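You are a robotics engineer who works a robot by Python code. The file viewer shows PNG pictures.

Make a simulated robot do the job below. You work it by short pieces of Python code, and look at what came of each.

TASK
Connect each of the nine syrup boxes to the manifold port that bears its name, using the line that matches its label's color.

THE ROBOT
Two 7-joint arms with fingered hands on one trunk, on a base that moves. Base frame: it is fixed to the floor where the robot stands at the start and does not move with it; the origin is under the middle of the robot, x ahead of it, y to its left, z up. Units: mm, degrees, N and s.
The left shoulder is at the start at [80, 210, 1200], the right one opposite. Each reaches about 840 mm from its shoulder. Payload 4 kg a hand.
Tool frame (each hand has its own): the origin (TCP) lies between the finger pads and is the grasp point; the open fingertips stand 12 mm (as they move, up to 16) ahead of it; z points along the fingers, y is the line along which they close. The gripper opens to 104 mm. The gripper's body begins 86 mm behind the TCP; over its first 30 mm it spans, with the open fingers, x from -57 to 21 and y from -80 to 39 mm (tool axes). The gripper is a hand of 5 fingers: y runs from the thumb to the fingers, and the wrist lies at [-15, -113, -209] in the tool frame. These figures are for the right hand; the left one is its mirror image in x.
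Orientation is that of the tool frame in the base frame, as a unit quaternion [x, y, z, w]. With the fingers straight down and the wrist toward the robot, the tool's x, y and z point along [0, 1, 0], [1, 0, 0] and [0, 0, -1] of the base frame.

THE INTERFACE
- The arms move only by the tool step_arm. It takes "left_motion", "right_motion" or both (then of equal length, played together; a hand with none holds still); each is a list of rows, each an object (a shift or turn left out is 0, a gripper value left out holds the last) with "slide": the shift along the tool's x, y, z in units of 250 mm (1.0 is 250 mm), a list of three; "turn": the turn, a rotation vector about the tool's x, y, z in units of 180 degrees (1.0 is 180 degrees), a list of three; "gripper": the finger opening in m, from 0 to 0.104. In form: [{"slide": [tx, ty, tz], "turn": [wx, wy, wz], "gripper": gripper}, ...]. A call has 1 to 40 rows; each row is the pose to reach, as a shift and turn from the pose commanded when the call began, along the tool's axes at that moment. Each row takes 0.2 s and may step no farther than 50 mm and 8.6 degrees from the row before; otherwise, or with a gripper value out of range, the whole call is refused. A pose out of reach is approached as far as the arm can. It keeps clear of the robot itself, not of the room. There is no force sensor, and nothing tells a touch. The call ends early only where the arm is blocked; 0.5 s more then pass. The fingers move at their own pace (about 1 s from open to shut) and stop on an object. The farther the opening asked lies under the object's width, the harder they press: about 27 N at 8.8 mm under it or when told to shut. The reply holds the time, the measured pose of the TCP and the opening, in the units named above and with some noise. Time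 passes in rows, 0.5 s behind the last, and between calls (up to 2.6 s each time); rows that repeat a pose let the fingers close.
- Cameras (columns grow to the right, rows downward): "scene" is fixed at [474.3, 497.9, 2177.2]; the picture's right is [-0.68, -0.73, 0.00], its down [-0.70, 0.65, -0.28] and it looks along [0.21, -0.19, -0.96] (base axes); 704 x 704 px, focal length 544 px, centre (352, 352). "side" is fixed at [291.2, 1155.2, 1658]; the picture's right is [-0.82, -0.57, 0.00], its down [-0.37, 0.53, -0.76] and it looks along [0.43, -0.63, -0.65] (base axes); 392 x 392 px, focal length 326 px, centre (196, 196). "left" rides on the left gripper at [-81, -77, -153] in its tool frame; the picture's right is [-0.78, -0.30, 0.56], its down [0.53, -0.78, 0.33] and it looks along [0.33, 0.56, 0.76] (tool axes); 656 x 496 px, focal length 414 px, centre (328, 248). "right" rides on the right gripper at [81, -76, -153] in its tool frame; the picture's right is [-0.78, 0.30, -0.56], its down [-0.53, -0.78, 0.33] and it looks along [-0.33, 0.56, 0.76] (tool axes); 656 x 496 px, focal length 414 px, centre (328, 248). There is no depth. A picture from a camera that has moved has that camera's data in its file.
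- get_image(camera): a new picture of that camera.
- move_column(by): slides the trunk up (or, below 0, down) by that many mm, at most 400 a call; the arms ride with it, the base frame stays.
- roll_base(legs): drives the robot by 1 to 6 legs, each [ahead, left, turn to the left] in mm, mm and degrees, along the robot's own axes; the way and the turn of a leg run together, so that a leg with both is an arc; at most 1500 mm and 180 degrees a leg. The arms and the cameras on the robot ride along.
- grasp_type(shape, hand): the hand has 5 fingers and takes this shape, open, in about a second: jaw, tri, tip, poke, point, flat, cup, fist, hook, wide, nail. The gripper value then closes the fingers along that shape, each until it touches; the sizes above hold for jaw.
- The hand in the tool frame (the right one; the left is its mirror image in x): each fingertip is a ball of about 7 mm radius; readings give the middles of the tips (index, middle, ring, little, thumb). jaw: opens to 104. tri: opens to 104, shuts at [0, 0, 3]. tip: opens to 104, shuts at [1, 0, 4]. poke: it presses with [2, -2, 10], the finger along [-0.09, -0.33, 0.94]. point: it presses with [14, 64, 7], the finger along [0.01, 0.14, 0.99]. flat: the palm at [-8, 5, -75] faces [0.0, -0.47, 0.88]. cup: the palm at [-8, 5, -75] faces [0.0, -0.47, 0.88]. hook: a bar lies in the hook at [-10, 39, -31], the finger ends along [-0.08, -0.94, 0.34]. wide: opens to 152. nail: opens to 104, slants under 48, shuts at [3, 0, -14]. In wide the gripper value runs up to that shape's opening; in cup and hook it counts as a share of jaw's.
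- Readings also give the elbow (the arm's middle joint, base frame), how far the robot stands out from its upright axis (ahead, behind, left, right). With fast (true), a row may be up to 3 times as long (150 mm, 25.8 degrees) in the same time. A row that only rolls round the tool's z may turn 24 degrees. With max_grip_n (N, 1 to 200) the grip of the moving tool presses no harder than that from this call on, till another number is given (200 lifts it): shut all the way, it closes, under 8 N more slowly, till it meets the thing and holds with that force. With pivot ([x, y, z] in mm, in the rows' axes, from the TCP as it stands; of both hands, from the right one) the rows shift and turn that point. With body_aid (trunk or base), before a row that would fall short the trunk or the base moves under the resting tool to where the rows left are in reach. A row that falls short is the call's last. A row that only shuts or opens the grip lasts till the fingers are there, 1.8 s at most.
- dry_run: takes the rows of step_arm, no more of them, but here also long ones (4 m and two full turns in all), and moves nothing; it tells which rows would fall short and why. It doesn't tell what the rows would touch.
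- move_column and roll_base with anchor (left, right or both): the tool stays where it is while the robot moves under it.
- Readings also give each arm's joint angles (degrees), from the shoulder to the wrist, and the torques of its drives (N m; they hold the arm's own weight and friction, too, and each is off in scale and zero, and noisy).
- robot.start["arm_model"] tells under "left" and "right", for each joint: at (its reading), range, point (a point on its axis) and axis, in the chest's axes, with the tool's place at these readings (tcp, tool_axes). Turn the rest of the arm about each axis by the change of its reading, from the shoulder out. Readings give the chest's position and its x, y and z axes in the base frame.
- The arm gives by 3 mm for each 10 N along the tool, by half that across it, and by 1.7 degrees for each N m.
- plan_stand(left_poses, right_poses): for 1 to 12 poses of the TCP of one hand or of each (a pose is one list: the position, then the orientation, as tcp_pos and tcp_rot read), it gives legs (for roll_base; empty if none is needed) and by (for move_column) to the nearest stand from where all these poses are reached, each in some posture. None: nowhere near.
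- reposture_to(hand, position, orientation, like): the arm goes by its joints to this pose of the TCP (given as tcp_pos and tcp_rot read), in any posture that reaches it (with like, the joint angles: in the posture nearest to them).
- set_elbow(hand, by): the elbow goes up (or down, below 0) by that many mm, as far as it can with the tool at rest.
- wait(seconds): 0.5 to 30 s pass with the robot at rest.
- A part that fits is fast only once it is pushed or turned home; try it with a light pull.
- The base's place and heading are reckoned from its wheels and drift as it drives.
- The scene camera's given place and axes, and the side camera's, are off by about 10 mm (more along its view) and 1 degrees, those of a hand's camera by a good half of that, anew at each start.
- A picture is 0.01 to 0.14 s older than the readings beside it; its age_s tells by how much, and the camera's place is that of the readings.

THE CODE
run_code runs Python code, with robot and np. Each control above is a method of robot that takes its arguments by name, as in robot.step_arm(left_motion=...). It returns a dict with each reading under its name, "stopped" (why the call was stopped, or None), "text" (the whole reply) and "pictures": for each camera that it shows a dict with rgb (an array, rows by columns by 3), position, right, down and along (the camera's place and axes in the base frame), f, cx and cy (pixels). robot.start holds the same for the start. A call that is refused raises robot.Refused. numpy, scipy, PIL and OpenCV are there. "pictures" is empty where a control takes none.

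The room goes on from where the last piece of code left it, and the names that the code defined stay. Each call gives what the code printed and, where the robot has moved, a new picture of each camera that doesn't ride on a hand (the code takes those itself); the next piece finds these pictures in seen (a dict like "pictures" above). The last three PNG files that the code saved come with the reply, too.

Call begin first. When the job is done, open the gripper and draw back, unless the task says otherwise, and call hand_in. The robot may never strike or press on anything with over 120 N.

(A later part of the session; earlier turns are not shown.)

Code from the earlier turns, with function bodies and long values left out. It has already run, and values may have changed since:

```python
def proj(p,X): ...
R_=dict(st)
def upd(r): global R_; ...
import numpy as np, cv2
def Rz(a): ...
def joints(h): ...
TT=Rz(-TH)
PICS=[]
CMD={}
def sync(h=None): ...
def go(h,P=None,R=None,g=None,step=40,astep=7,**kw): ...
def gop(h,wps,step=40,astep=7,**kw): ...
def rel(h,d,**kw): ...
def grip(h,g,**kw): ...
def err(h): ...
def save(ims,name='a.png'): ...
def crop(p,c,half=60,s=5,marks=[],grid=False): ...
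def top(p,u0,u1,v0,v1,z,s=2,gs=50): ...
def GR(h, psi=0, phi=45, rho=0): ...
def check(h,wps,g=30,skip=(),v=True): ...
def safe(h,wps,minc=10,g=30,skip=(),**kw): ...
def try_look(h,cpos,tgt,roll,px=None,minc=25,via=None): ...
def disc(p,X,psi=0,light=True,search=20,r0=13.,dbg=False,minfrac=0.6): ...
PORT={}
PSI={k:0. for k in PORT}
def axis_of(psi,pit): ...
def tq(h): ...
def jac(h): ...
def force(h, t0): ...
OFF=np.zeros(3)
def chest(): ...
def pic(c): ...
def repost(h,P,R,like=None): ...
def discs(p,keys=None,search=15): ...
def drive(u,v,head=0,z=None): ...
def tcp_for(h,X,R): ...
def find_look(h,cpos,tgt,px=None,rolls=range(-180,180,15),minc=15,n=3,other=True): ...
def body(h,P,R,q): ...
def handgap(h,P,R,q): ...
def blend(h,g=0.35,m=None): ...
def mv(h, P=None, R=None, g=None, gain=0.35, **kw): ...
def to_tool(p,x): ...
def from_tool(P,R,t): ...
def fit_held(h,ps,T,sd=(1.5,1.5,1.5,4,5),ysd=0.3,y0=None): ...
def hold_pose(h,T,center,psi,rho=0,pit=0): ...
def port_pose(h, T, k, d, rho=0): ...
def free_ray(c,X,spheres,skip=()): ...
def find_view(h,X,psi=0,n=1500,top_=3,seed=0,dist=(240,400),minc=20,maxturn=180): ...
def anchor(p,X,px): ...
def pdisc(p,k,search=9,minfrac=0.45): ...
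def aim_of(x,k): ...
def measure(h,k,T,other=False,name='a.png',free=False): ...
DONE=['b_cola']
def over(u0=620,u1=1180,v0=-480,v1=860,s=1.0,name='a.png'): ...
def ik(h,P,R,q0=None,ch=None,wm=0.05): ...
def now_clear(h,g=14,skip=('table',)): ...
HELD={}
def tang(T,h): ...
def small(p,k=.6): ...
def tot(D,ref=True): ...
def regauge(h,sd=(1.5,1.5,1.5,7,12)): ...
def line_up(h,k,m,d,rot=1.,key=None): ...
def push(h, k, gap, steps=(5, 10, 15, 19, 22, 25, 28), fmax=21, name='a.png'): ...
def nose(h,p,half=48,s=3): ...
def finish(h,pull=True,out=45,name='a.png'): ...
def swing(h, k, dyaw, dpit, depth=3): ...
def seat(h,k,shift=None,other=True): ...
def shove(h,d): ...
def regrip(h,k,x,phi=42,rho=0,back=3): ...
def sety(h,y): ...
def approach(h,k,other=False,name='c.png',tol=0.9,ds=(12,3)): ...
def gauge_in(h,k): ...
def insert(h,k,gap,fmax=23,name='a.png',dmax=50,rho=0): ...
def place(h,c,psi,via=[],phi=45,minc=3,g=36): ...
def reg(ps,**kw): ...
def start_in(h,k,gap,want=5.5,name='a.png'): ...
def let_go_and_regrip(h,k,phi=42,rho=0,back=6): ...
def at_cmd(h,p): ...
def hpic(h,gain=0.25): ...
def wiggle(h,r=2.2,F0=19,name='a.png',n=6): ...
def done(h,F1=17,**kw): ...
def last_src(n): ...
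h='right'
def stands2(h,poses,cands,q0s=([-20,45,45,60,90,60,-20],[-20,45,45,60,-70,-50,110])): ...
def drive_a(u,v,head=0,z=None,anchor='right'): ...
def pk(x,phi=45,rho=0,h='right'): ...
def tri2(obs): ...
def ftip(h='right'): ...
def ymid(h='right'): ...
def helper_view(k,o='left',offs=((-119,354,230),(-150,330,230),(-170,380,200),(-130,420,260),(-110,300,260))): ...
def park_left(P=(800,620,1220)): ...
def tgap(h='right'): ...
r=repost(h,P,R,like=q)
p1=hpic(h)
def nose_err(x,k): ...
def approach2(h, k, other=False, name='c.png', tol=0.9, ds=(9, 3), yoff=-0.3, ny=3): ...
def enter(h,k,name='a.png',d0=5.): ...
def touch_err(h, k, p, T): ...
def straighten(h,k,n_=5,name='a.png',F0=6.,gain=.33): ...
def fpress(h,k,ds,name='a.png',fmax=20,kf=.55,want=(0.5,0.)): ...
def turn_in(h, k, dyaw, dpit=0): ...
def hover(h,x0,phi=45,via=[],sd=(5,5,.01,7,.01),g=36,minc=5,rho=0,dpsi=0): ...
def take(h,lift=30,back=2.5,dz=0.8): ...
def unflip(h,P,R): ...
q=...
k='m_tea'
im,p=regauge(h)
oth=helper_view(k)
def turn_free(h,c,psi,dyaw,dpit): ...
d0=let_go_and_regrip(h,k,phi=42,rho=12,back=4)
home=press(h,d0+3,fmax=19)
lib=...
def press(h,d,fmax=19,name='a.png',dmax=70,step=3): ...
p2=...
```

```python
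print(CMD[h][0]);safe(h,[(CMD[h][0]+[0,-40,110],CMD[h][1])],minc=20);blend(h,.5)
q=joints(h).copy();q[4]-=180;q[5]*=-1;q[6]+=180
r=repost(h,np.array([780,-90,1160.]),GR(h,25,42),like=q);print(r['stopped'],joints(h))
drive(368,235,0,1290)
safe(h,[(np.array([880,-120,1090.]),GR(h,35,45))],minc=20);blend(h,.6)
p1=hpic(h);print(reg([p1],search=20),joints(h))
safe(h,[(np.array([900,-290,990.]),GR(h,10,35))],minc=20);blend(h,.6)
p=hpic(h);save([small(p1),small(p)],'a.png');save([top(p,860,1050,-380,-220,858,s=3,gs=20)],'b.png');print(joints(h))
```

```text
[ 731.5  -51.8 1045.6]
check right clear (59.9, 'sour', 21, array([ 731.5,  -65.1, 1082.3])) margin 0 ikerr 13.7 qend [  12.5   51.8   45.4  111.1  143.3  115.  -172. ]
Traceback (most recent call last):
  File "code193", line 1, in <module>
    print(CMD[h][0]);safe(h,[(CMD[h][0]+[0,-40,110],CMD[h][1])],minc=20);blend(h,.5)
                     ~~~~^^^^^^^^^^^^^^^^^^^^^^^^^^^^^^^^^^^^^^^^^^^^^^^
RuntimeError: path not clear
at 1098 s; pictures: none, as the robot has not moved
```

```python
upd(robot.move_column(by=90.));sync();print(chest()[0],CMD[h][0])
q=joints(h).copy();q[4]-=180;q[5]*=-1;q[6]+=180
r=repost(h,np.array([790,-90,1200.]),GR(h,25,42),like=q);print(r['stopped'],joints(h))
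drive(368,235,0,1300)
safe(h,[(np.array([880,-120,1090.]),GR(h,35,45))],minc=20);blend(h,.6)
p1=hpic(h);print(reg([p1],search=20),joints(h))
safe(h,[(np.array([900,-290,990.]),GR(h,10,35))],minc=20);blend(h,.6)
p=hpic(h);save([small(p1),small(p)],'a.png');save([top(p,860,1050,-380,-220,858,s=3,gs=20)],'b.png');print(joints(h))
```

```text
[ 364.8  388.4 1424.1] [ 733.   -55.1 1134.2]
None [ -3.4  66.6  94.8 114.6 -13.2 -90.4 -27.1]
chest [ 366.5  235.9 1300.8] 1.3
check right clear (112.0, 'sour', 21, array([ 880., -120., 1090.])) margin 27 ikerr 0.0 qend [-28.   61.   89.8 115.2 -11.3 -81.9 -10.3]
register: too few 1
None [-26.8  71.1  95.2 115.6 -16.4 -80.4 -20.1]
check right clear (103.8, 'sour', 21, array([ 896.2, -256.2, 1010.1])) margin 36 ikerr 0.0 qend [ -8.8  53.9  83.2  87.3 -24.3 -53.    9.3]
[ -9.1  66.8  97.   87.9 -28.2 -47.6  -5.8]
at 1112 s; pictures: scene, side, a.png, b.png
```

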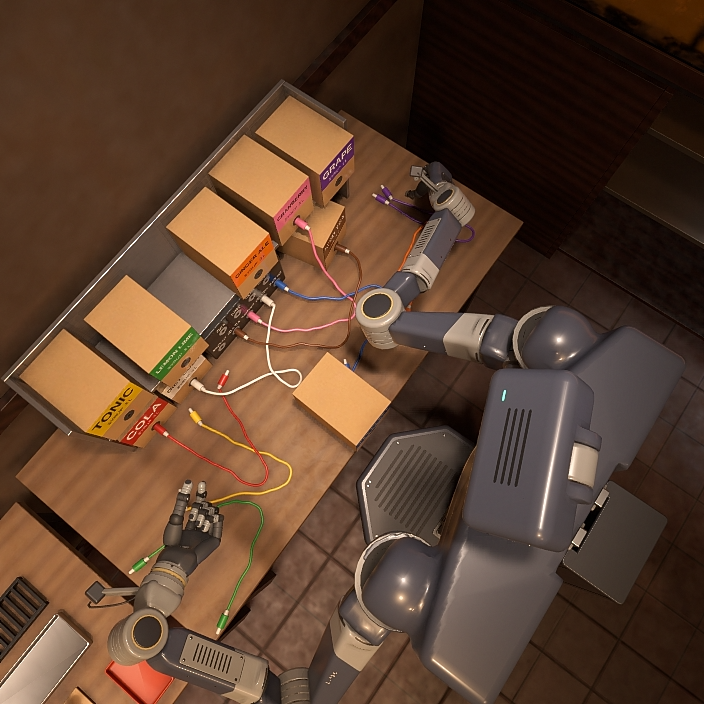

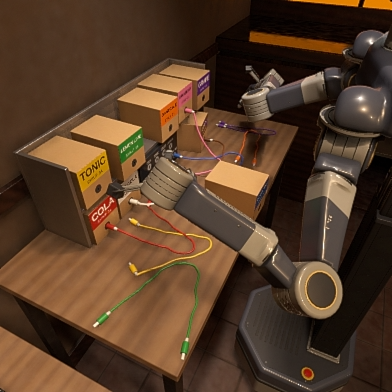

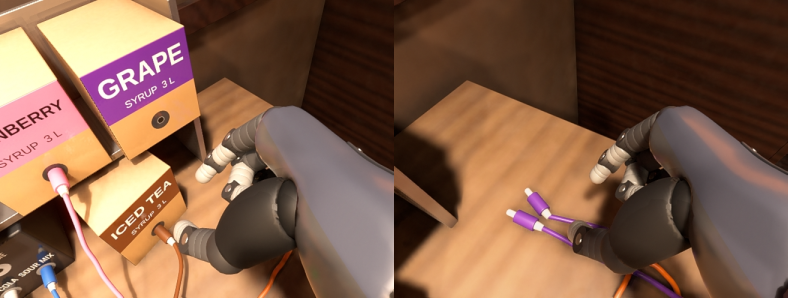

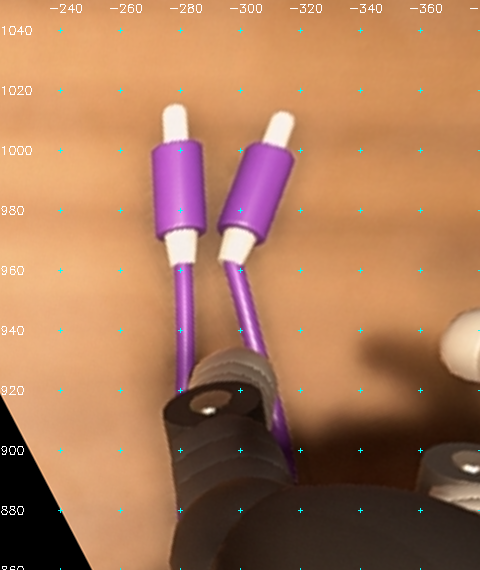

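```python
lib='''
def drag(h,pts,psi,phi=20,g=90,z=859.,finger=0,minc=-3):
    if R_[h+'_shape']!='tip': upd(robot.grasp_type(shape='tip',hand=h))
    grip(h,g);R=GR(h,psi,phi);f=np.array(R_[h+'_fingertips'][finger]);th=np.array(R_[h+'_fingertips'][4]);print('tips',f,th,'thumb dz',(R@(th-f))[2])
    PP=[np.array([p[0],p[1],z])-R@f for p in pts]
    safe(h,[(PP[0]+[0,0,45],R)],g=g,minc=8);blend(h,.7);mv(h,PP[0]+[0,0,12],R,step=12);p=hpic(h);t0=tq(h)
    go(h,PP[0],R,step=4);F=force(h,t0);print('down',F,err(h)[0])
    if F[2]<-9: go(h,PP[0]+[0,0,30],R);raise RuntimeError('contact')
    gop(h,[(P,R) for P in PP[1:]],step=8);print(force(h,t0));go(h,PP[-1]+[0,0,50],R,step=15);blend(h,.5);return p
'''
exec(lib);open('/workdir/runs/start0/lib.py','a').write(lib)
drag(h,[(908,-297),(925,-345)],10,20)
safe(h,[(np.array([930,-310,960.]),GR(h,10,40))],minc=20);grip(h,36);blend(h,.6)
p=hpic(h);save([small(p),top(p,860,1050,-400,-220,858,s=2.4,gs=20)],'b.png')
```

```text
tips [-0.2 52.5  4.1] [ -0.9 -52.4   3.3] thumb dz 0.5123399963007584
check right clear (44.1, 'table', 1, array([ 897.7, -245.5,  907.9])) margin 52 ikerr 0.0 qend [-17.6  54.   90.7  79.4 -47.4 -42.4  20.4]
down [-2.   1.3  1.9] [ 1.2 -2.1 -0.1]
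[-1.4  2.8  2.6]
check right clear (71.5, 'table', 1, array([ 922.6, -301.9,  936.5])) margin 53 ikerr 0.0 qend [ -3.3  56.8  89.2  76.7 -17.5 -44.1   0.8]
at 1122 s; pictures: scene, side, b.png
```

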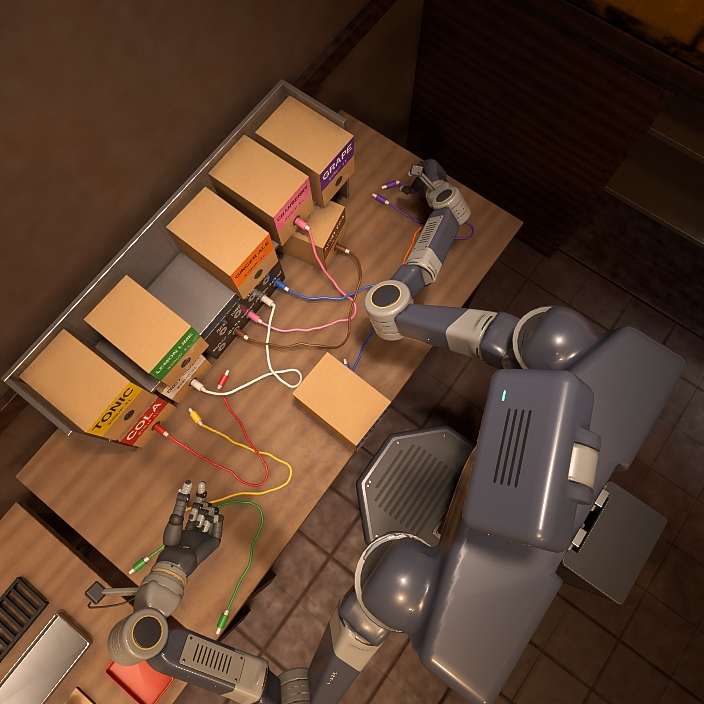

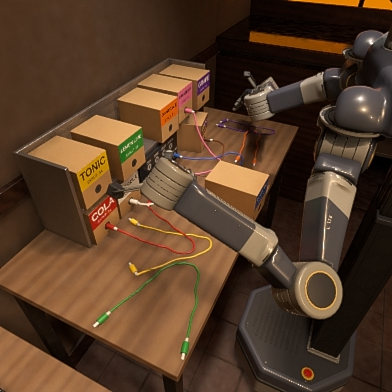

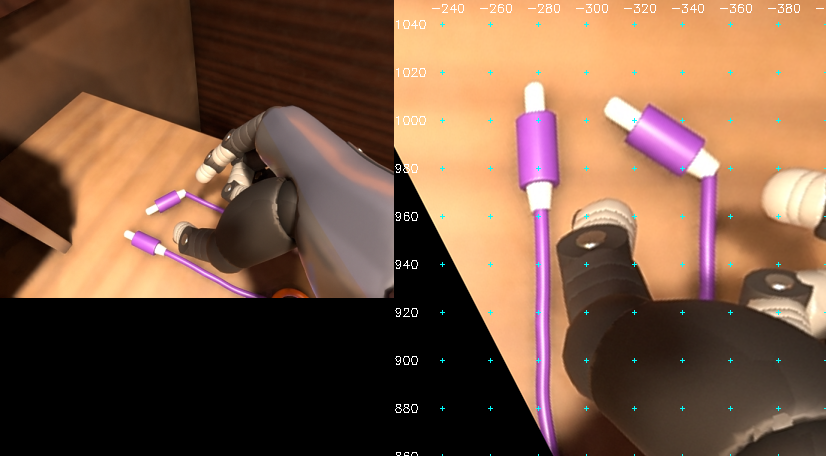

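```python
rel(h,[-20,0,90]);upd(robot.move_column(by=-85.));sync();print(chest()[0],CMD[h][0],now_clear('left'))
ok=hover(h,(992,-332,858,58),45,g=34,dpsi=-8,minc=8);print(ok,joints(h))
if ok: take(h,lift=22,back=3.5,dz=0.5);print(now_clear(h))
```

```text
[ 367.1  236.2 1215.3] [ 911.1 -309.4  968. ] (245.9, 'tonic', 0)
check right clear (35.2, 'table', 1, array([ 978.5, -352.8,  901.4])) margin 24 ikerr 0.0 qend [ 40.1  67.2  70.1  25.8  -5.  -64.  -28.3]
check right clear (13.2, 'table', 1, array([ 987.3, -339.2,  879.4])) margin 22 ikerr 0.0 qend [ 38.4  67.2  79.6  24.5 -11.6 -60.8 -31.7]
hover [ 992.3 -331.9  858.    58.2   -0. ] 0.47 [ 991.5 -331.4  858.    57.3   -0. ] 0.5 clear (88.8, 'rack', 0)
True [ 38.2  68.2  84.9  24.9 -16.  -60.8 -33. ]
down [ 0.5 -0.1  1.3] [-0.8  0.3 -1. ]
shut gap 32.5 (array([-0.6, 15.2,  4.7]), array([  1.5, -17.3,   3.4]), 13.8)
   up, gap 22.9
shut gap 28.1 (array([ 1.1, 12. ,  5.6]), array([  1.7, -16.1,   4. ]), 9.1)
   up, gap 24.6
y raw -2.8 tips -2.4 gap 24.5 (array([1.2, 9.8, 3.6]), array([  0.5, -14.7,   2.6]), 12.3)
held T [ 2.9 -2.8  4.7] (44.2, -2.6) score 0.42
(84.5, 'rack', 0)
at 1136 s; pictures: scene, side, a.png
```

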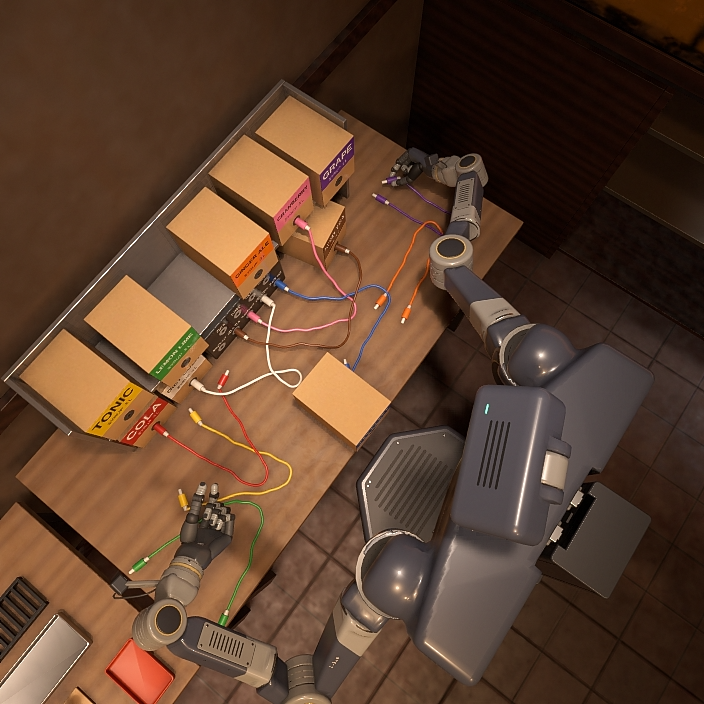

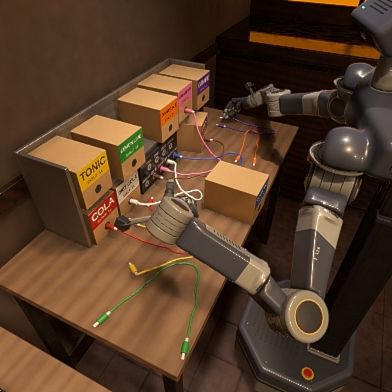

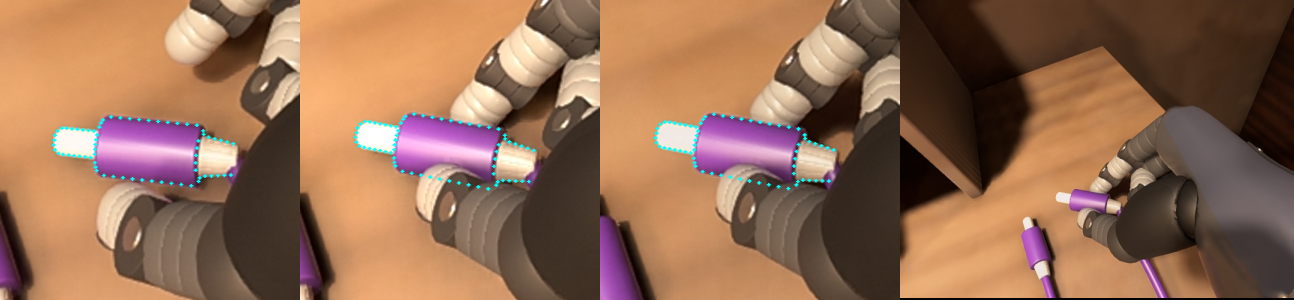

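```python
W=[(np.array([930,-320,1000.]),GR(h,42,48)),(np.array([850,-300,1200.]),GR(h,32,60)),(np.array([815,-280,1380.]),GR(h,30,70))]
W2=[(np.array([810,-275,1505.]),GR(h,30,75))]
check(h,W+W2,g=14)
safe(h,W,g=14,step=32,astep=6);print(tgap())
if tgap()>23: gop(h,W2,step=18);blend(h,.5)
sd=pic('side');ps=pic('scene');im,p=regauge(h);print(tgap(),joints(h))
save([im,crop(sd,(245,115),45,6)],'a.png');save([top(ps,620,1100,-480,100,858,s=1.4)],'b.png')
```

```text
check right clear (45.4, 'table', 1, array([ 974.1, -333.1,  911.6])) margin 6 ikerr 0.0 qend [ 74.4 100.3  -6.7  70.   66.1 -92.   74.6]
check right clear (45.4, 'table', 1, array([ 974.1, -333.1,  911.6])) margin 6 ikerr 0.0 qend [  64.6   79.8    3.9   87.6   51.8 -101.4   64.9]
22.5
gauge T [ 4.5 -2.6  3.5] (42.3, 1.0) score 0.38 w 10.1 x [ 817.7 -274.8 1382.6   28.8   27.7]
22.5 [  19.7  111.5   63.4   88.6  -30.5 -112.9    8.9]
at 1141 s; pictures: scene, side, a.png, b.png
```

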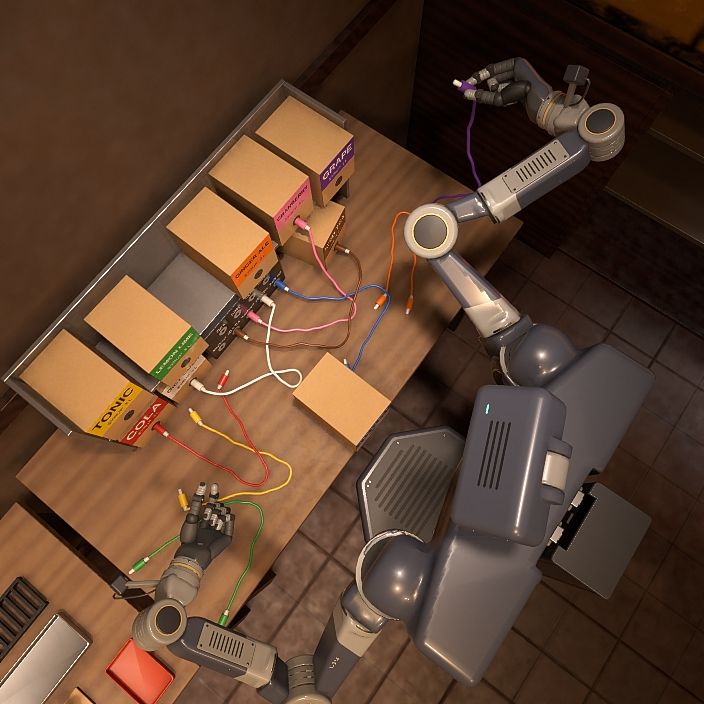

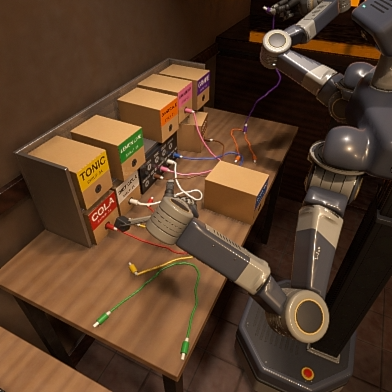

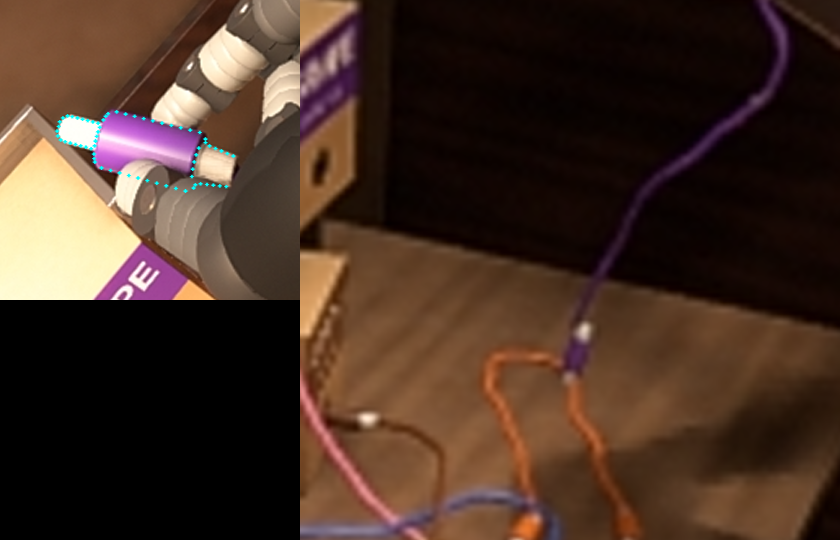

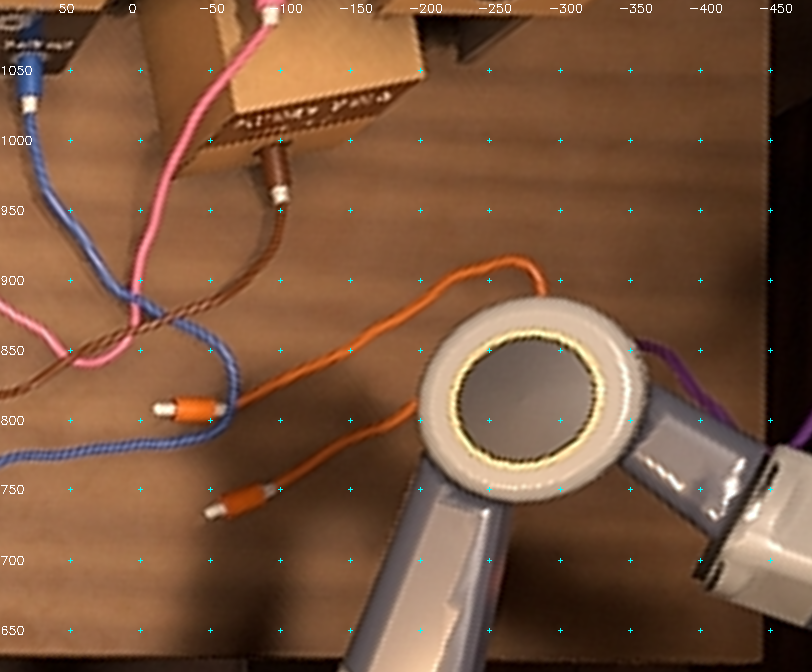

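```python
k='b_grape';n=axis_of(PSI[k],0)
W=[(np.array([860,-285,1405.]),GR(h,25,68)),(np.array([930,-295,1400.]),GR(h,20,66)),(np.array([925,-290,1250.]),GR(h,15,55)),(np.array([915,-230,1100.]),GR(h,8,46))]
safe(h,W,g=14,step=30,astep=6,minc=15);blend(h,.5)
sd=pic('side');ps=pic('scene');im,p=regauge(h);print(tgap(),joints(h))
save([im,small(p),crop(sd,(235,110),45,4)],'a.png');save([top(ps,620,1100,-480,100,858,s=1.4)],'b.png')
```

```text
check right clear (88.9, 'sour', 21, array([ 915., -230., 1100.])) margin 8 ikerr 0.0 qend [  2.6  48.   37.  104.2 -22.5 -84.   44.5]
gauge T [ 2.9 -2.7  4.7] (43.4, -1.8) score 0.43 w 11.2 x [ 919.3 -227.3 1098.6    9.8    2.5]
24.9 [-14.   66.1  64.5 104.5 -36.3 -73.4  23.6]
at 1147 s; pictures: scene, side, a.png, b.png
```

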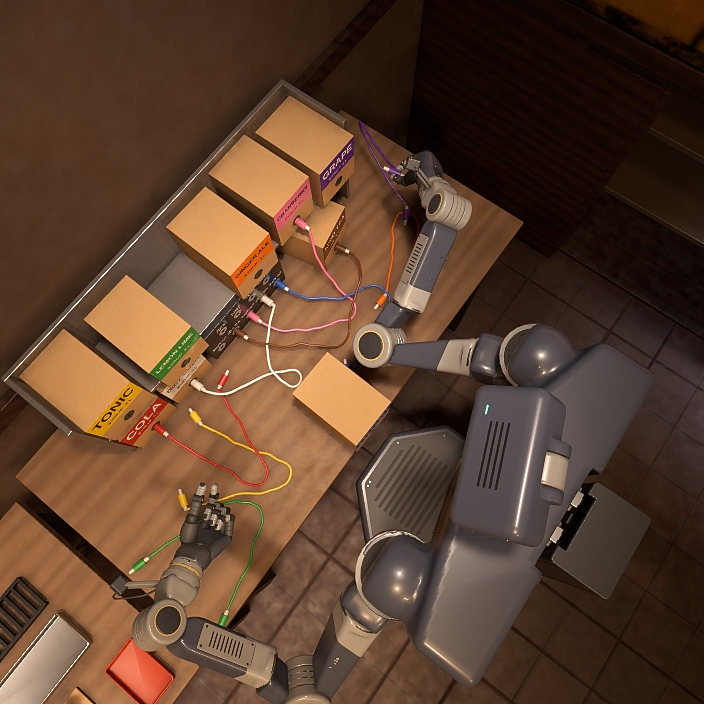

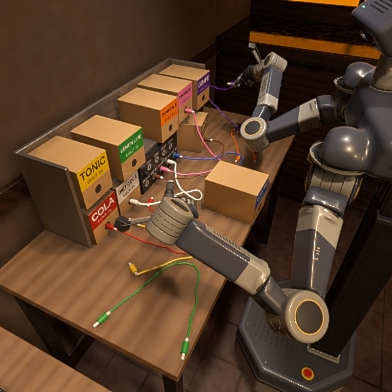

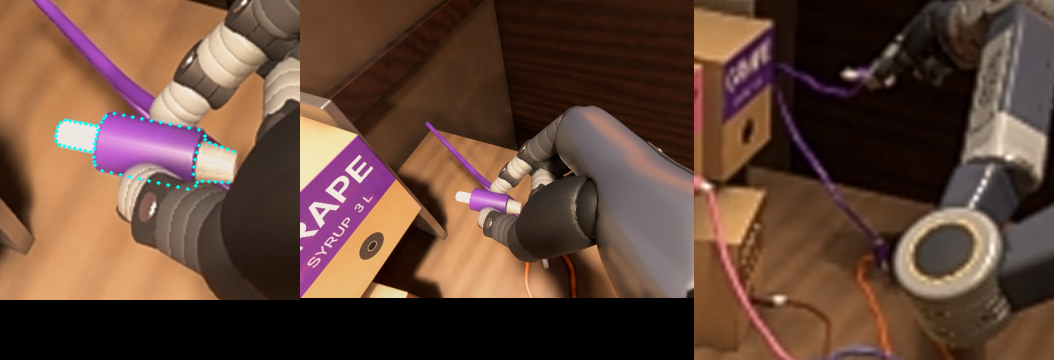

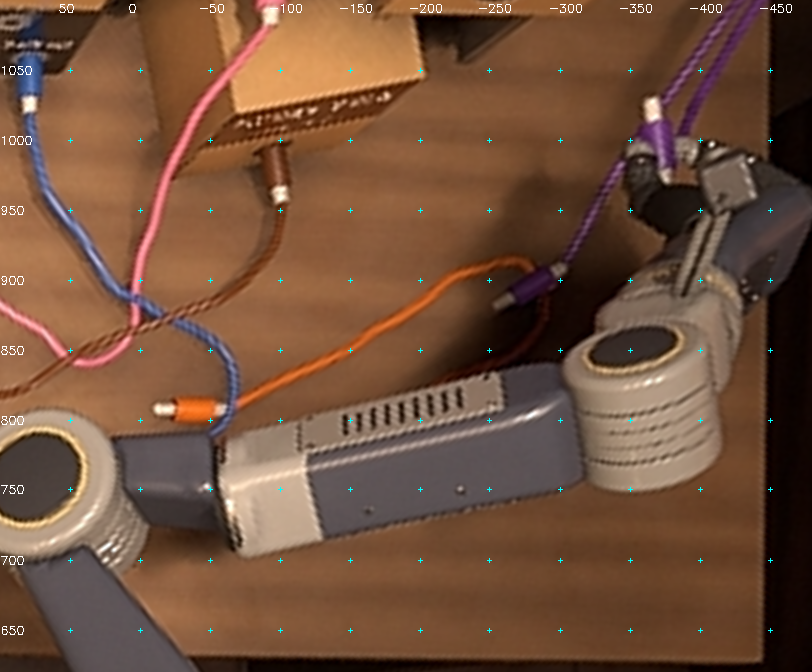

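```python
W=[(np.array([880,-330,1110.]),GR(h,8,46)),(np.array([810,-330,1100.]),GR(h,8,46))]
safe(h,W,g=14,step=14,astep=5,minc=15);blend(h,.5);upd(robot.wait(seconds=1))
sd=pic('side');ps=pic('scene');im,p=regauge(h);print(tgap(),joints(h))
save([im,small(p),crop(sd,(245,115),45,4)],'a.png');save([top(ps,620,1200,-560,100,858,s=1.2)],'b.png')
```

```text
check right clear (78.1, 'sour', 21, array([ 902.9, -263.8, 1103.2])) margin 24 ikerr 0.0 qend [ 13.7  59.1  57.7 106.8 -15.8 -91.2  13.6]
gauge T [ 3.1 -2.6  4.9] (42.2, -1.1) score 0.46 w 11.3 x [ 815.4 -326.4 1098.6    9.2    3.8]
24.5 [  8.2  69.2  68.7 107.1 -23.7 -87.5   2.7]
at 1152 s; pictures: scene, side, a.png, b.png
```

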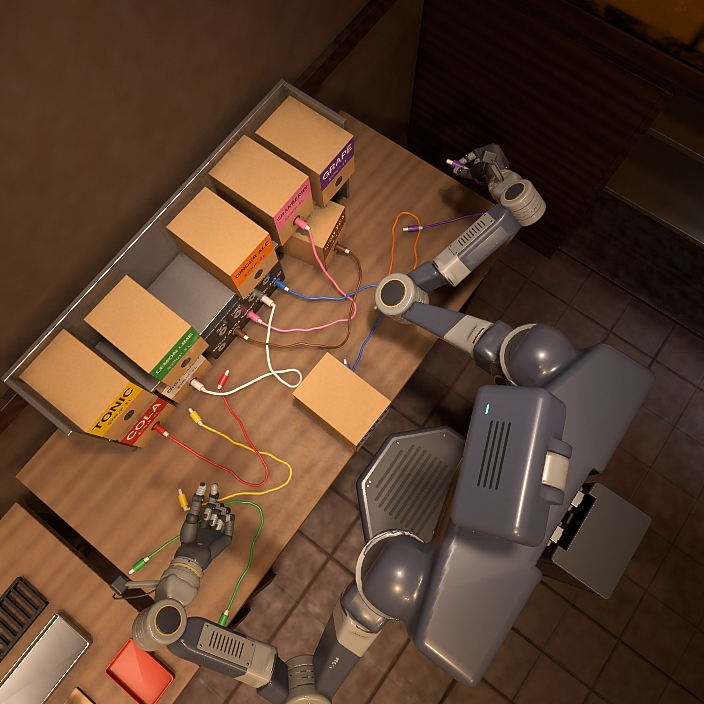

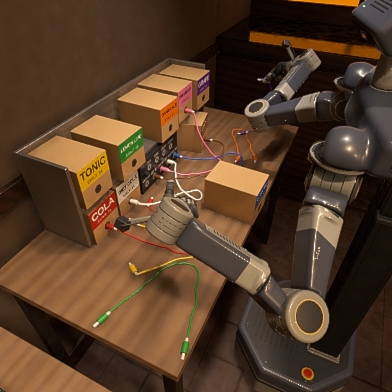

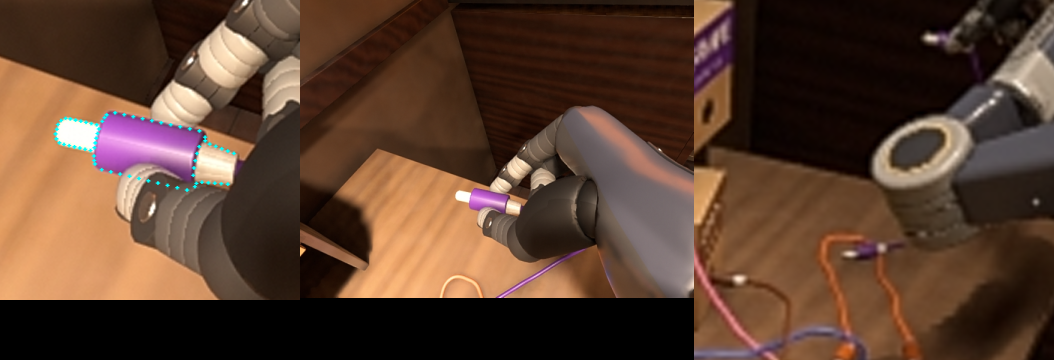

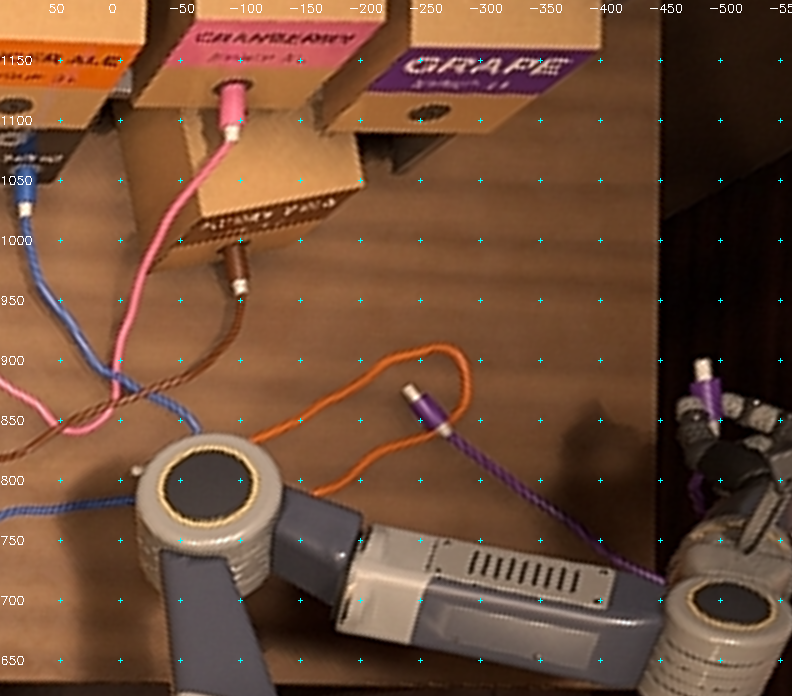

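```python
T=HELD[h]['T'];P,R=port_pose(h,T,k,26,0)
safe(h,[(np.array([900,-215,1070.]),GR(h,5,44)),(P,R)],g=14,step=16,astep=5,minc=15);blend(h,.6)
upd(robot.move_column(by=90.,anchor='right'));sync()
oth=helper_view(k,offs=((-150,330,120),(-170,380,150),(-150,330,200),(-130,420,200)));print(oth,joints(h),tgap())
sety(h,ymid()-.3);m=measure(h,k,HELD[h]['T'],other=oth,name='c.png')
```

```text
check right clear (13.5, 'sour', 21, array([ 942.6, -184.5, 1051.1])) margin 31 ikerr 0.0 qend [-18.1  47.1  44.7  95.1 -47.8 -72.3  65. ]
Traceback (most recent call last):
  File "code200", line 2, in <module>
    safe(h,[(np.array([900,-215,1070.]),GR(h,5,44)),(P,R)],g=14,step=16,astep=5,minc=15);blend(h,.6)
    ~~~~^^^^^^^^^^^^^^^^^^^^^^^^^^^^^^^^^^^^^^^^^^^^^^^^^^^^^^^^^^^^^^^^^^^^^^^^^^^^^^^^
RuntimeError: path not clear
at 1152 s; pictures: none, as the robot has not moved
```

```python
upd(robot.move_column(by=120.,anchor='right'));sync()
T=HELD[h]['T'];P,R=port_pose(h,T,k,26,0)
safe(h,[(np.array([900,-215,1070.]),GR(h,5,44)),(P,R)],g=14,step=16,astep=5,minc=15);blend(h,.6)
oth=helper_view(k,offs=((-150,330,120),(-170,380,150),(-150,330,200),(-130,420,200)));print(oth,joints(h),tgap())
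sety(h,ymid()-.3);m=measure(h,k,HELD[h]['T'],other=oth,name='c.png')
```

```text
check right clear (44.6, 'grape', 0, array([ 963.9, -169.2, 1041.7])) margin 42 ikerr 0.0 qend [-31.3  43.9  71.3  87.6 -50.7 -48.   67. ]
check left clear (66.4, 'sour', 14, array([ 862.2,   25. , 1095.5])) margin 22 ikerr 0.0 qend [ -2.   37.2 -60.8  70.   50.3 -17.9 113.7]
True [-33.7  70.5 100.4  88.9 -57.2 -27.1  40.7] 24.5
Traceback (most recent call last):
  File "code201", line 5, in <module>
    sety(h,ymid()-.3);m=measure(h,k,HELD[h]['T'],other=oth,name='c.png')
                        ~~~~~~~^^^^^^^^^^^^^^^^^^^^^^^^^^^^^^^^^^^^^^^^^
RuntimeError: port not seen
at 1165 s; pictures: scene, side, c.png
```

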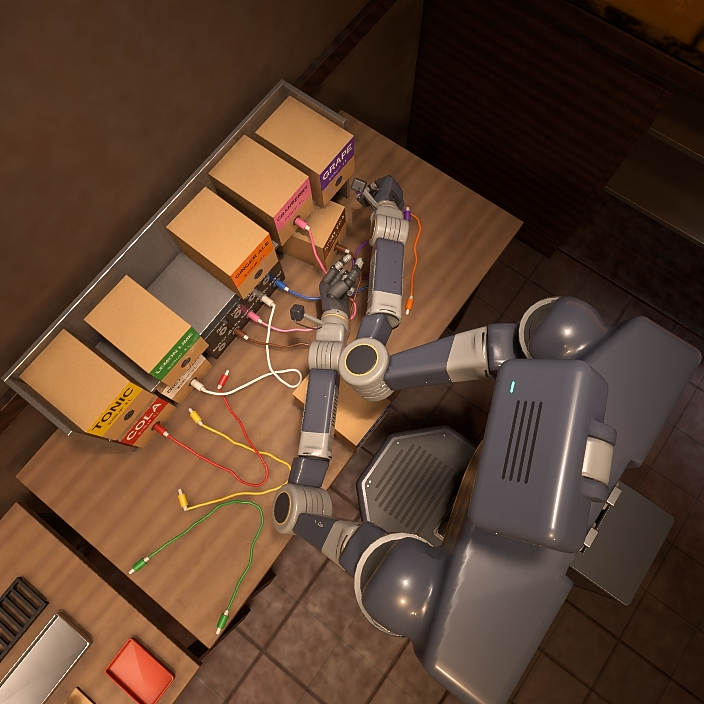

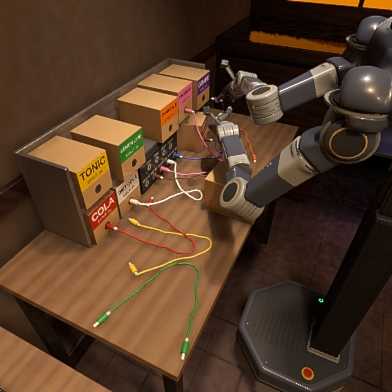

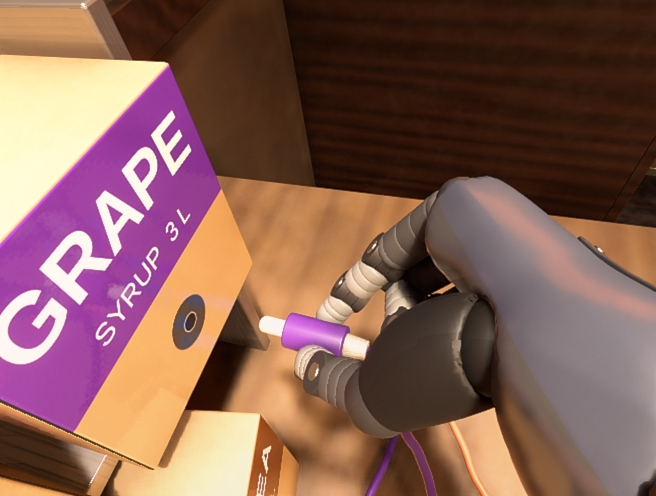

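```python
pr=PICS[-1];pl=pic('left');print(proj(pr,PORT[k]))
for p in (pr,pl):
    print({kk:(np.round(d['X']-PORT[kk],1),round(d['frac'],2)) for kk,d in discs(p,[x for x in PORT if x not in DONE],25).items()})
save([pl['rgb']])
# earlier views at this stand
for p in PICS[-30:]:
    if p['cam']=='right':
        d=disc(p,PORT[k],PSI[k],False,search=25)
        if d: print(p['id'],np.round(p['position']),np.round(d['X']-PORT[k],1),d['px'])
```

```text
[210.1 319.5]
{'b_grape': (array([ 0.1,  9.5, 15.6]), 1.0)}
{'b_grape': (array([ 0.3, 26.3, 10.5]), 0.96)}
525 [ 793.  -87. 1260.] [0.  4.4 7.2] [267.4 199.3]
535 [ 672. -270. 1510.] [ 0.   0.4 12.6] [320.5 462.1]
538 [ 849. -162. 1268.] [ 0.   2.7 11.1] [119.7 409.3]
542 [ 923.  -94. 1215.] [ 0.1  9.5 15.6] [189.4 321.4]
at 1165 s; pictures: a.png
```

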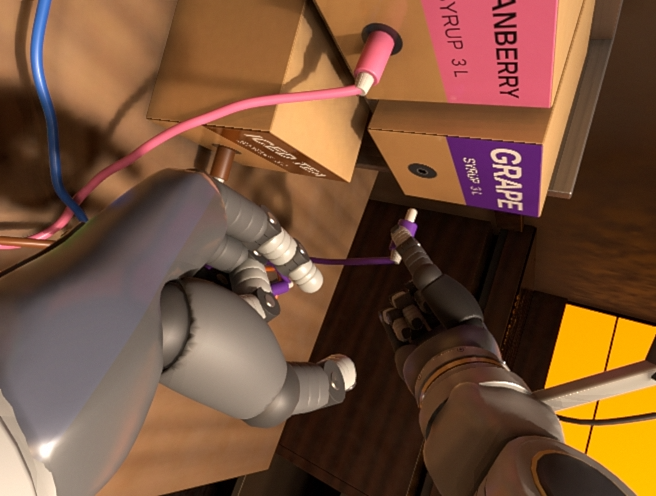

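```python
obs=[(PICS[i],disc(PICS[i],PORT[k],PSI[k],False,search=25)['px']) for i in (525,535,538,542)]
X,res=tri2(obs);print(X-PORT[k],res)
lib='''
def shift_frame(Q,t):
    global TT,OFF
    TT=Q@TT;OFF=Q@OFF+t
    for h_ in CMD:CMD[h_]=(Q@CMD[h_][0]+t,Q@CMD[h_][1])
'''
exec(lib);open('/workdir/runs/start0/lib.py','a').write(lib)
Q=Rz(-0.8);t=PORT[k]-Q@X;t[2]=np.clip(t[2],-1,1);shift_frame(Q,t);print(chest()[0])
sety(h,ymid()-.3);m=measure(h,k,HELD[h]['T'],other=True,name='c.png')
e=approach(h,k,other=True,ds=(12,3),tol=0.8);print(e,tgap())
```

```text
[ 9.6  2.6 -0.5] [1.7864891557549003, 0.6153654897823168, 0.34466189252916063, 1.8139422018294054]
[ 363.6  240.9 1334.5]
own: shift [-1.3 -1.3 -0.3] tip-port [-36.2  -6.2   2.7] yaw -2.7 pitch 0.9 score 0.47 T [ 3.2 -2.6  4.9] frac 1.00
two: shift [-2.2 -0.3 -2.1] tip-port [-35.9  -6.3   2.5] yaw -2.3 pitch 1.9 score 0.37 T [ 3.  -2.4  5.6]
own: shift [-1.1 -1.  -0.3] tip-port [-36.2  -6.2   2.5] yaw -2.8 pitch 0.8 score 0.46 T [ 3.2 -2.7  4.9] frac 1.00
two: shift [-2.2 -0.2 -2.1] tip-port [-35.9  -6.3   2.5] yaw -2.4 pitch 1.8 score 0.37 T [ 3.  -2.4  5.4]
own: shift [-0.8 -0.5 -0.2] tip-port [-12.7   1.4  -0.2] yaw -0.7 pitch -1.6 score 0.46 T [ 3.1 -2.7  4.7] frac 1.00
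two: shift [-2.3 -0.3 -2.1] tip-port [-12.9   1.7   0.6] yaw -0.6 pitch -1.1 score 0.34 T [ 3.4 -2.9  4.2]
own: shift [-1.3 -0.4 -0.4] tip-port [-2.8  0.8 -0.3] yaw -0.3 pitch -0.7 score 0.43 T [ 3.2 -2.7  4.7] frac 0.90
two: shift [-2.3 -0.3 -2. ] tip-port [-2.8  1.4  1. ] yaw -0.0 pitch 0.1 score 0.35 T [ 3.7 -3.1  4.1]
own: shift [-1.4 -0.7 -0.3] tip-port [-3.3 -0.9 -1.2] yaw -0.3 pitch -0.9 score 0.43 T [ 3.2 -2.7  4.7] frac 0.91
two: shift [-2.3 -0.4 -1.8] tip-port [-3.5 -0.3  0. ] yaw -0.1 pitch -0.2 score 0.34 T [ 3.6 -3.1  4. ]
clear (19.9, 'grape', 0)
[-3.5 -0.3  0. ] 24.5
at 1168 s; pictures: scene, side, c.png
```

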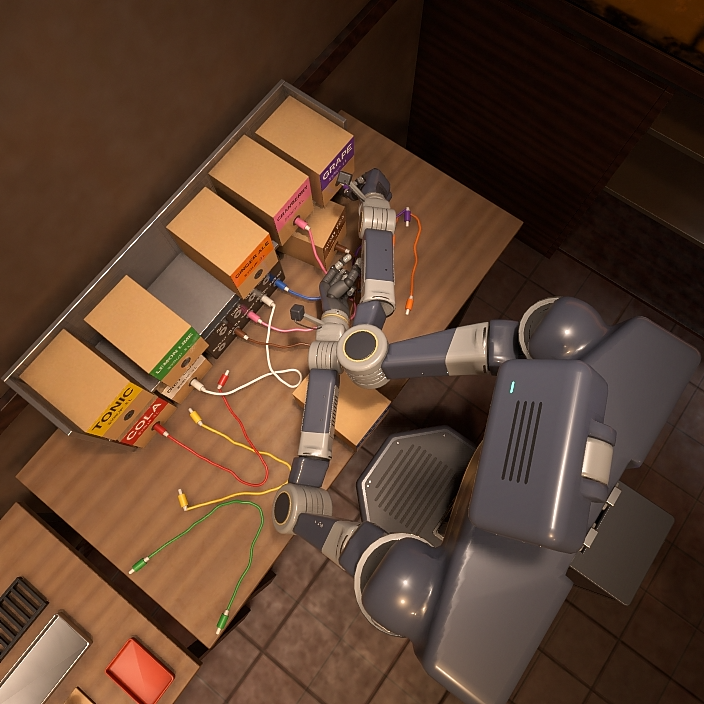

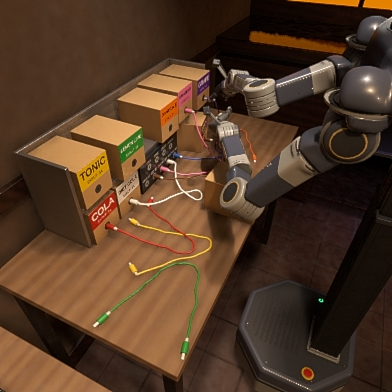

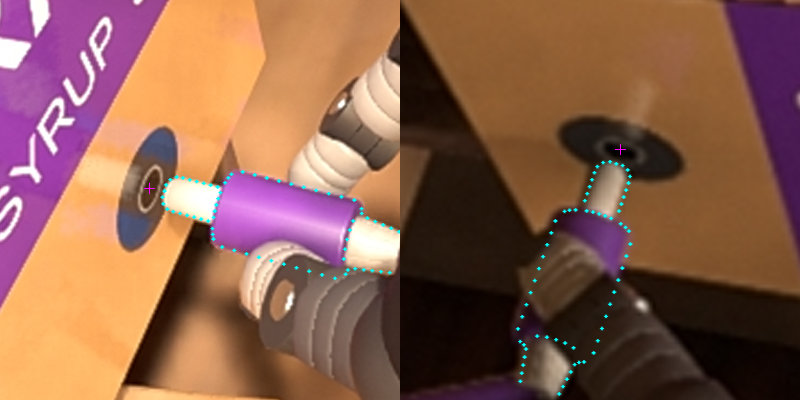

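```python
home=insert(h,k,-e[0],fmax=19,dmax=45)
if home: done(h,F1=15,name='b.png')
print(DONE)
```

```text
cmd 4 adv 2.1 F [0.5 0.2 0.7]
      depth 0.6 (off 0.5 px) yaw -0.5 pitch -1.6 s 0.38 T [ 2.7 -2.5  5. ]
cmd 7 adv 4.0 F [2.3 0.9 1.1]
      depth 3.9 (off 0.5 px) yaw 1.1 pitch 1.1 s 0.36 T [ 2.4 -2.6  4.7]
cmd 10 adv 6.3 F [5.4 0.2 0.5]
      depth 4.9 (off 1.1 px) yaw 3.0 pitch 2.6 s 0.36 T [ 1.8 -2.4  4.5]
cmd 13 adv 8.7 F [5.6 2.  0.3]
      depth 7.6 (off 0.7 px) yaw 1.9 pitch 2.3 s 0.33 T [ 1.7 -2.4  4.6]
cmd 16 adv 8.5 F [9.  0.6 0.8]
      depth 7.6 (off 1.0 px) yaw 2.4 pitch 1.6 s 0.33 T [ 1.2 -2.4  4.5]
cmd 19 adv 10.3 F [13.6 -0.5  0.3]
      depth 8.1 (off 1.1 px) yaw 2.9 pitch 2.2 s 0.32 T [ 1.  -2.4  4.3]
cmd 22 adv 13.3 F [12.9  1.6  1.4]
      depth 10.9 (off 0.8 px) yaw 5.4 pitch 7.5 s 0.30 T [ 0.9 -2.5  4.1]
   turned -4.4 clear (-4.2, 'grape', 0)
cmd 23 adv 13.0 F [13.2  2.5 -1.5]
      depth 10.9 (off 1.0 px) yaw 3.7 pitch 7.1 s 0.31 T [ 0.2 -2.3  3.4]
cmd 26 adv 17.1 F [8.5 5.8 1.2]
      depth 16.9 (off 1.0 px) yaw 2.7 pitch 6.8 s 0.26 T [ 1.5 -2.5  3.9]
HOME bias [0.  4.2 1.5] gap 22.4
cmd 28.8 adv 17.5 F [14.9  0.7 -1.3]
      depth 16.9 (off 0.8 px) yaw 3.0 pitch 6.5 s 0.25 T [ 1.1 -2.6  3.8]
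eased [3.9 4.1 0.7] adv 16.8
pull [-0.5  4.7 -0.4] adv 17.5
['b_cola', 'm_cran', 'b_cran', 'b_diet', 'm_diet', 'm_sour', 'b_tea', 'm_tea', 'b_grape']
at 1180 s; pictures: scene, side, a.png, b.png
```

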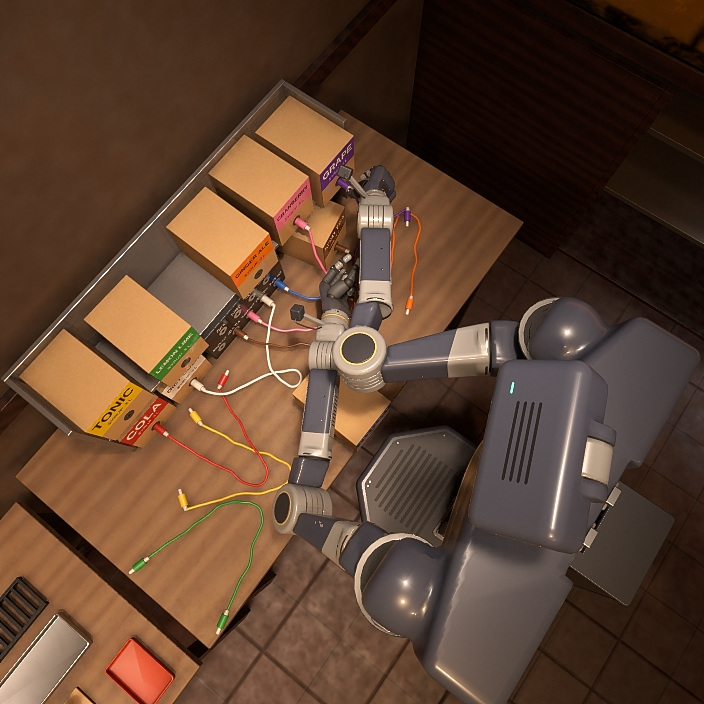

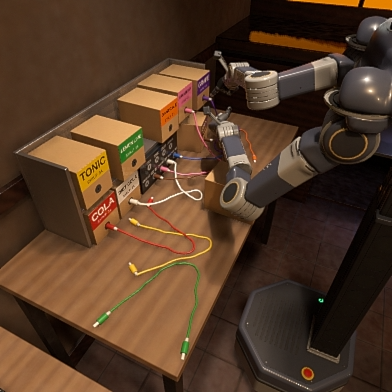

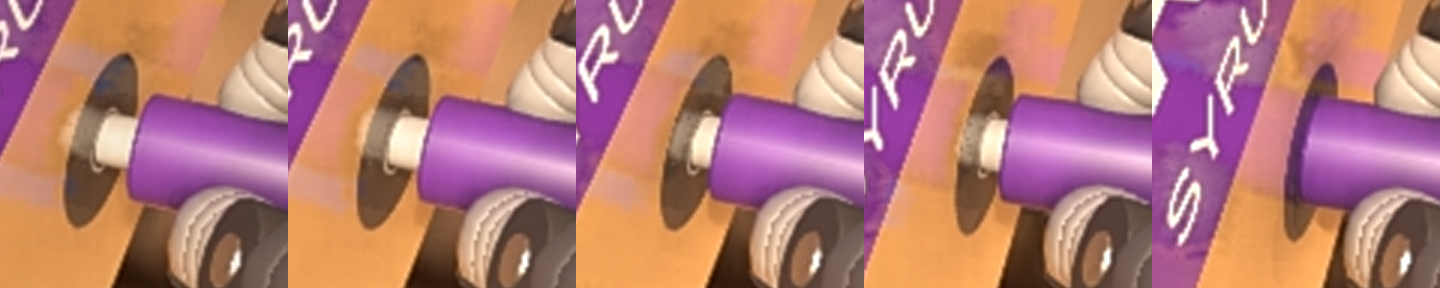

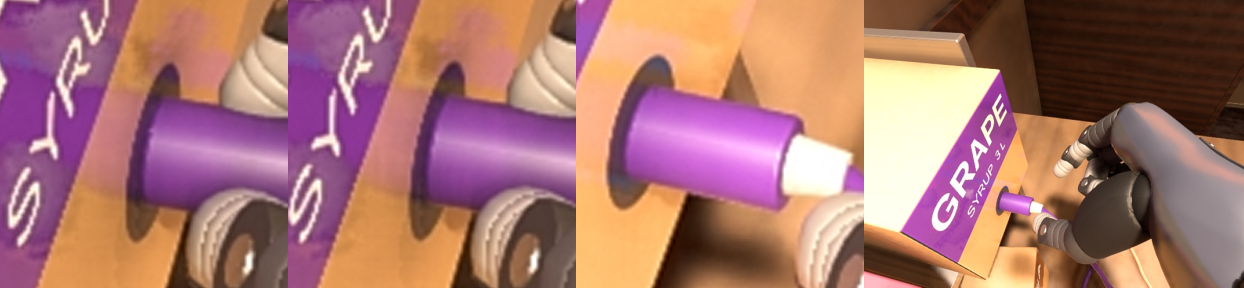

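```python
safe('left',[(CMD['left'][0]+[-20,120,70],CMD['left'][1]),(np.array([800,560,1260.]),CMD['left'][1])],minc=15);blend('left',.5)
safe(h,[(CMD[h][0]+[-30,0,60],CMD[h][1]),(np.array([860,-230,1130.]),GR(h,20,25))],minc=10,step=25);blend(h,.6)
p2=hpic(h);ps=pic('scene');sd=pic('side');print(joints(h))
save([p2['rgb'],crop(sd,(230,125),45,5.5)],'a.png');save([top(ps,620,1100,-480,200,858,s=1.5)],'b.png')
```

```text
check left clear (65.2, 'sour', 14, array([ 860.2,   23.4, 1093.9])) margin 19 ikerr 0.0 qend [ 78.7  51.7 -45.6  83.7 114.1 -96.   71.1]
check right clear (51.6, 'grape', 0, array([ 958.1, -167.4, 1103.3])) margin 42 ikerr 0.0 qend [-15.   68.5  77.  102.8 -42.6 -73.2  -3.6]
[-17.2  85.7  89.7 103.6 -52.2 -61.9 -15.5]
Traceback (most recent call last):
  File "code205", line 4, in <module>
    save([p2['rgb'],crop(sd,(230,125),45,5.5)],'a.png');save([top(ps,620,1100,-480,200,858,s=1.5)],'b.png')
                    ~~~~^^^^^^^^^^^^^^^^^^^^^
cv2.error: OpenCV(4.12.0) :-1: error: (-5:Bad argument) in function 'warpAffine'
> Overload resolution failed:
>  - Can't parse 'dsize'. Sequence item with index 0 has a wrong type
>  - Can't parse 'dsize'. Sequence item with index 0 has a wrong type
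at 1186 s; pictures: scene, side
```

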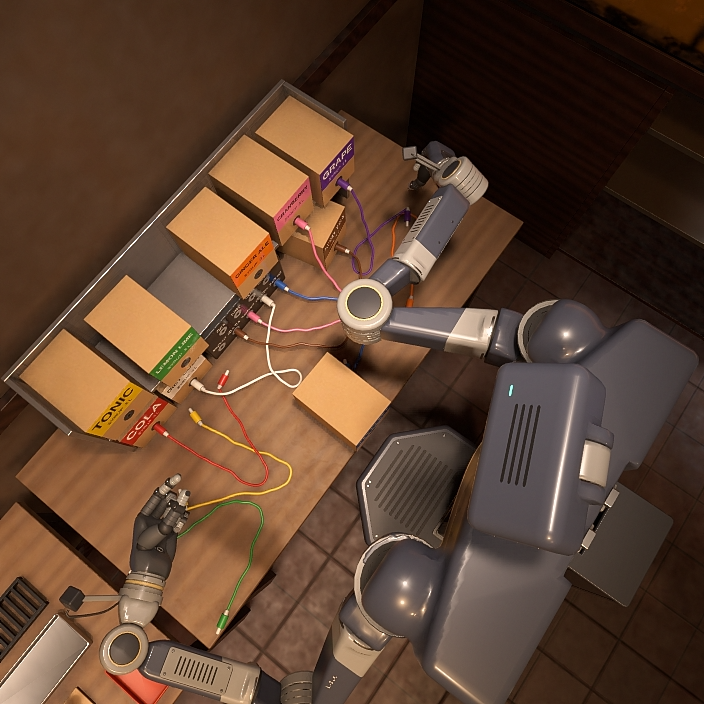

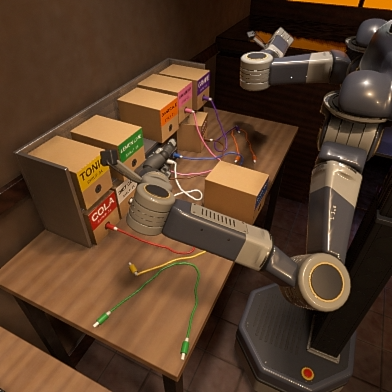

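```python
p3=None
for roll in (-30,-50,0):
    p3=try_look(h,(740,-170,1170),(880,-200,880),roll,minc=30)
    if p3: break
ps=pic('scene');sd=pic('side');print(joints(h))
save([p3['rgb'],crop(sd,(230,125),45,5)],'a.png');save([top(p3,720,1020,-380,40,858,s=2.4)],'b.png')
```

```text
[  4.4  66.9  89.4  89.4 -37.8 -90.2 -77.6]
at 1188 s; pictures: scene, side, a.png, b.png
```

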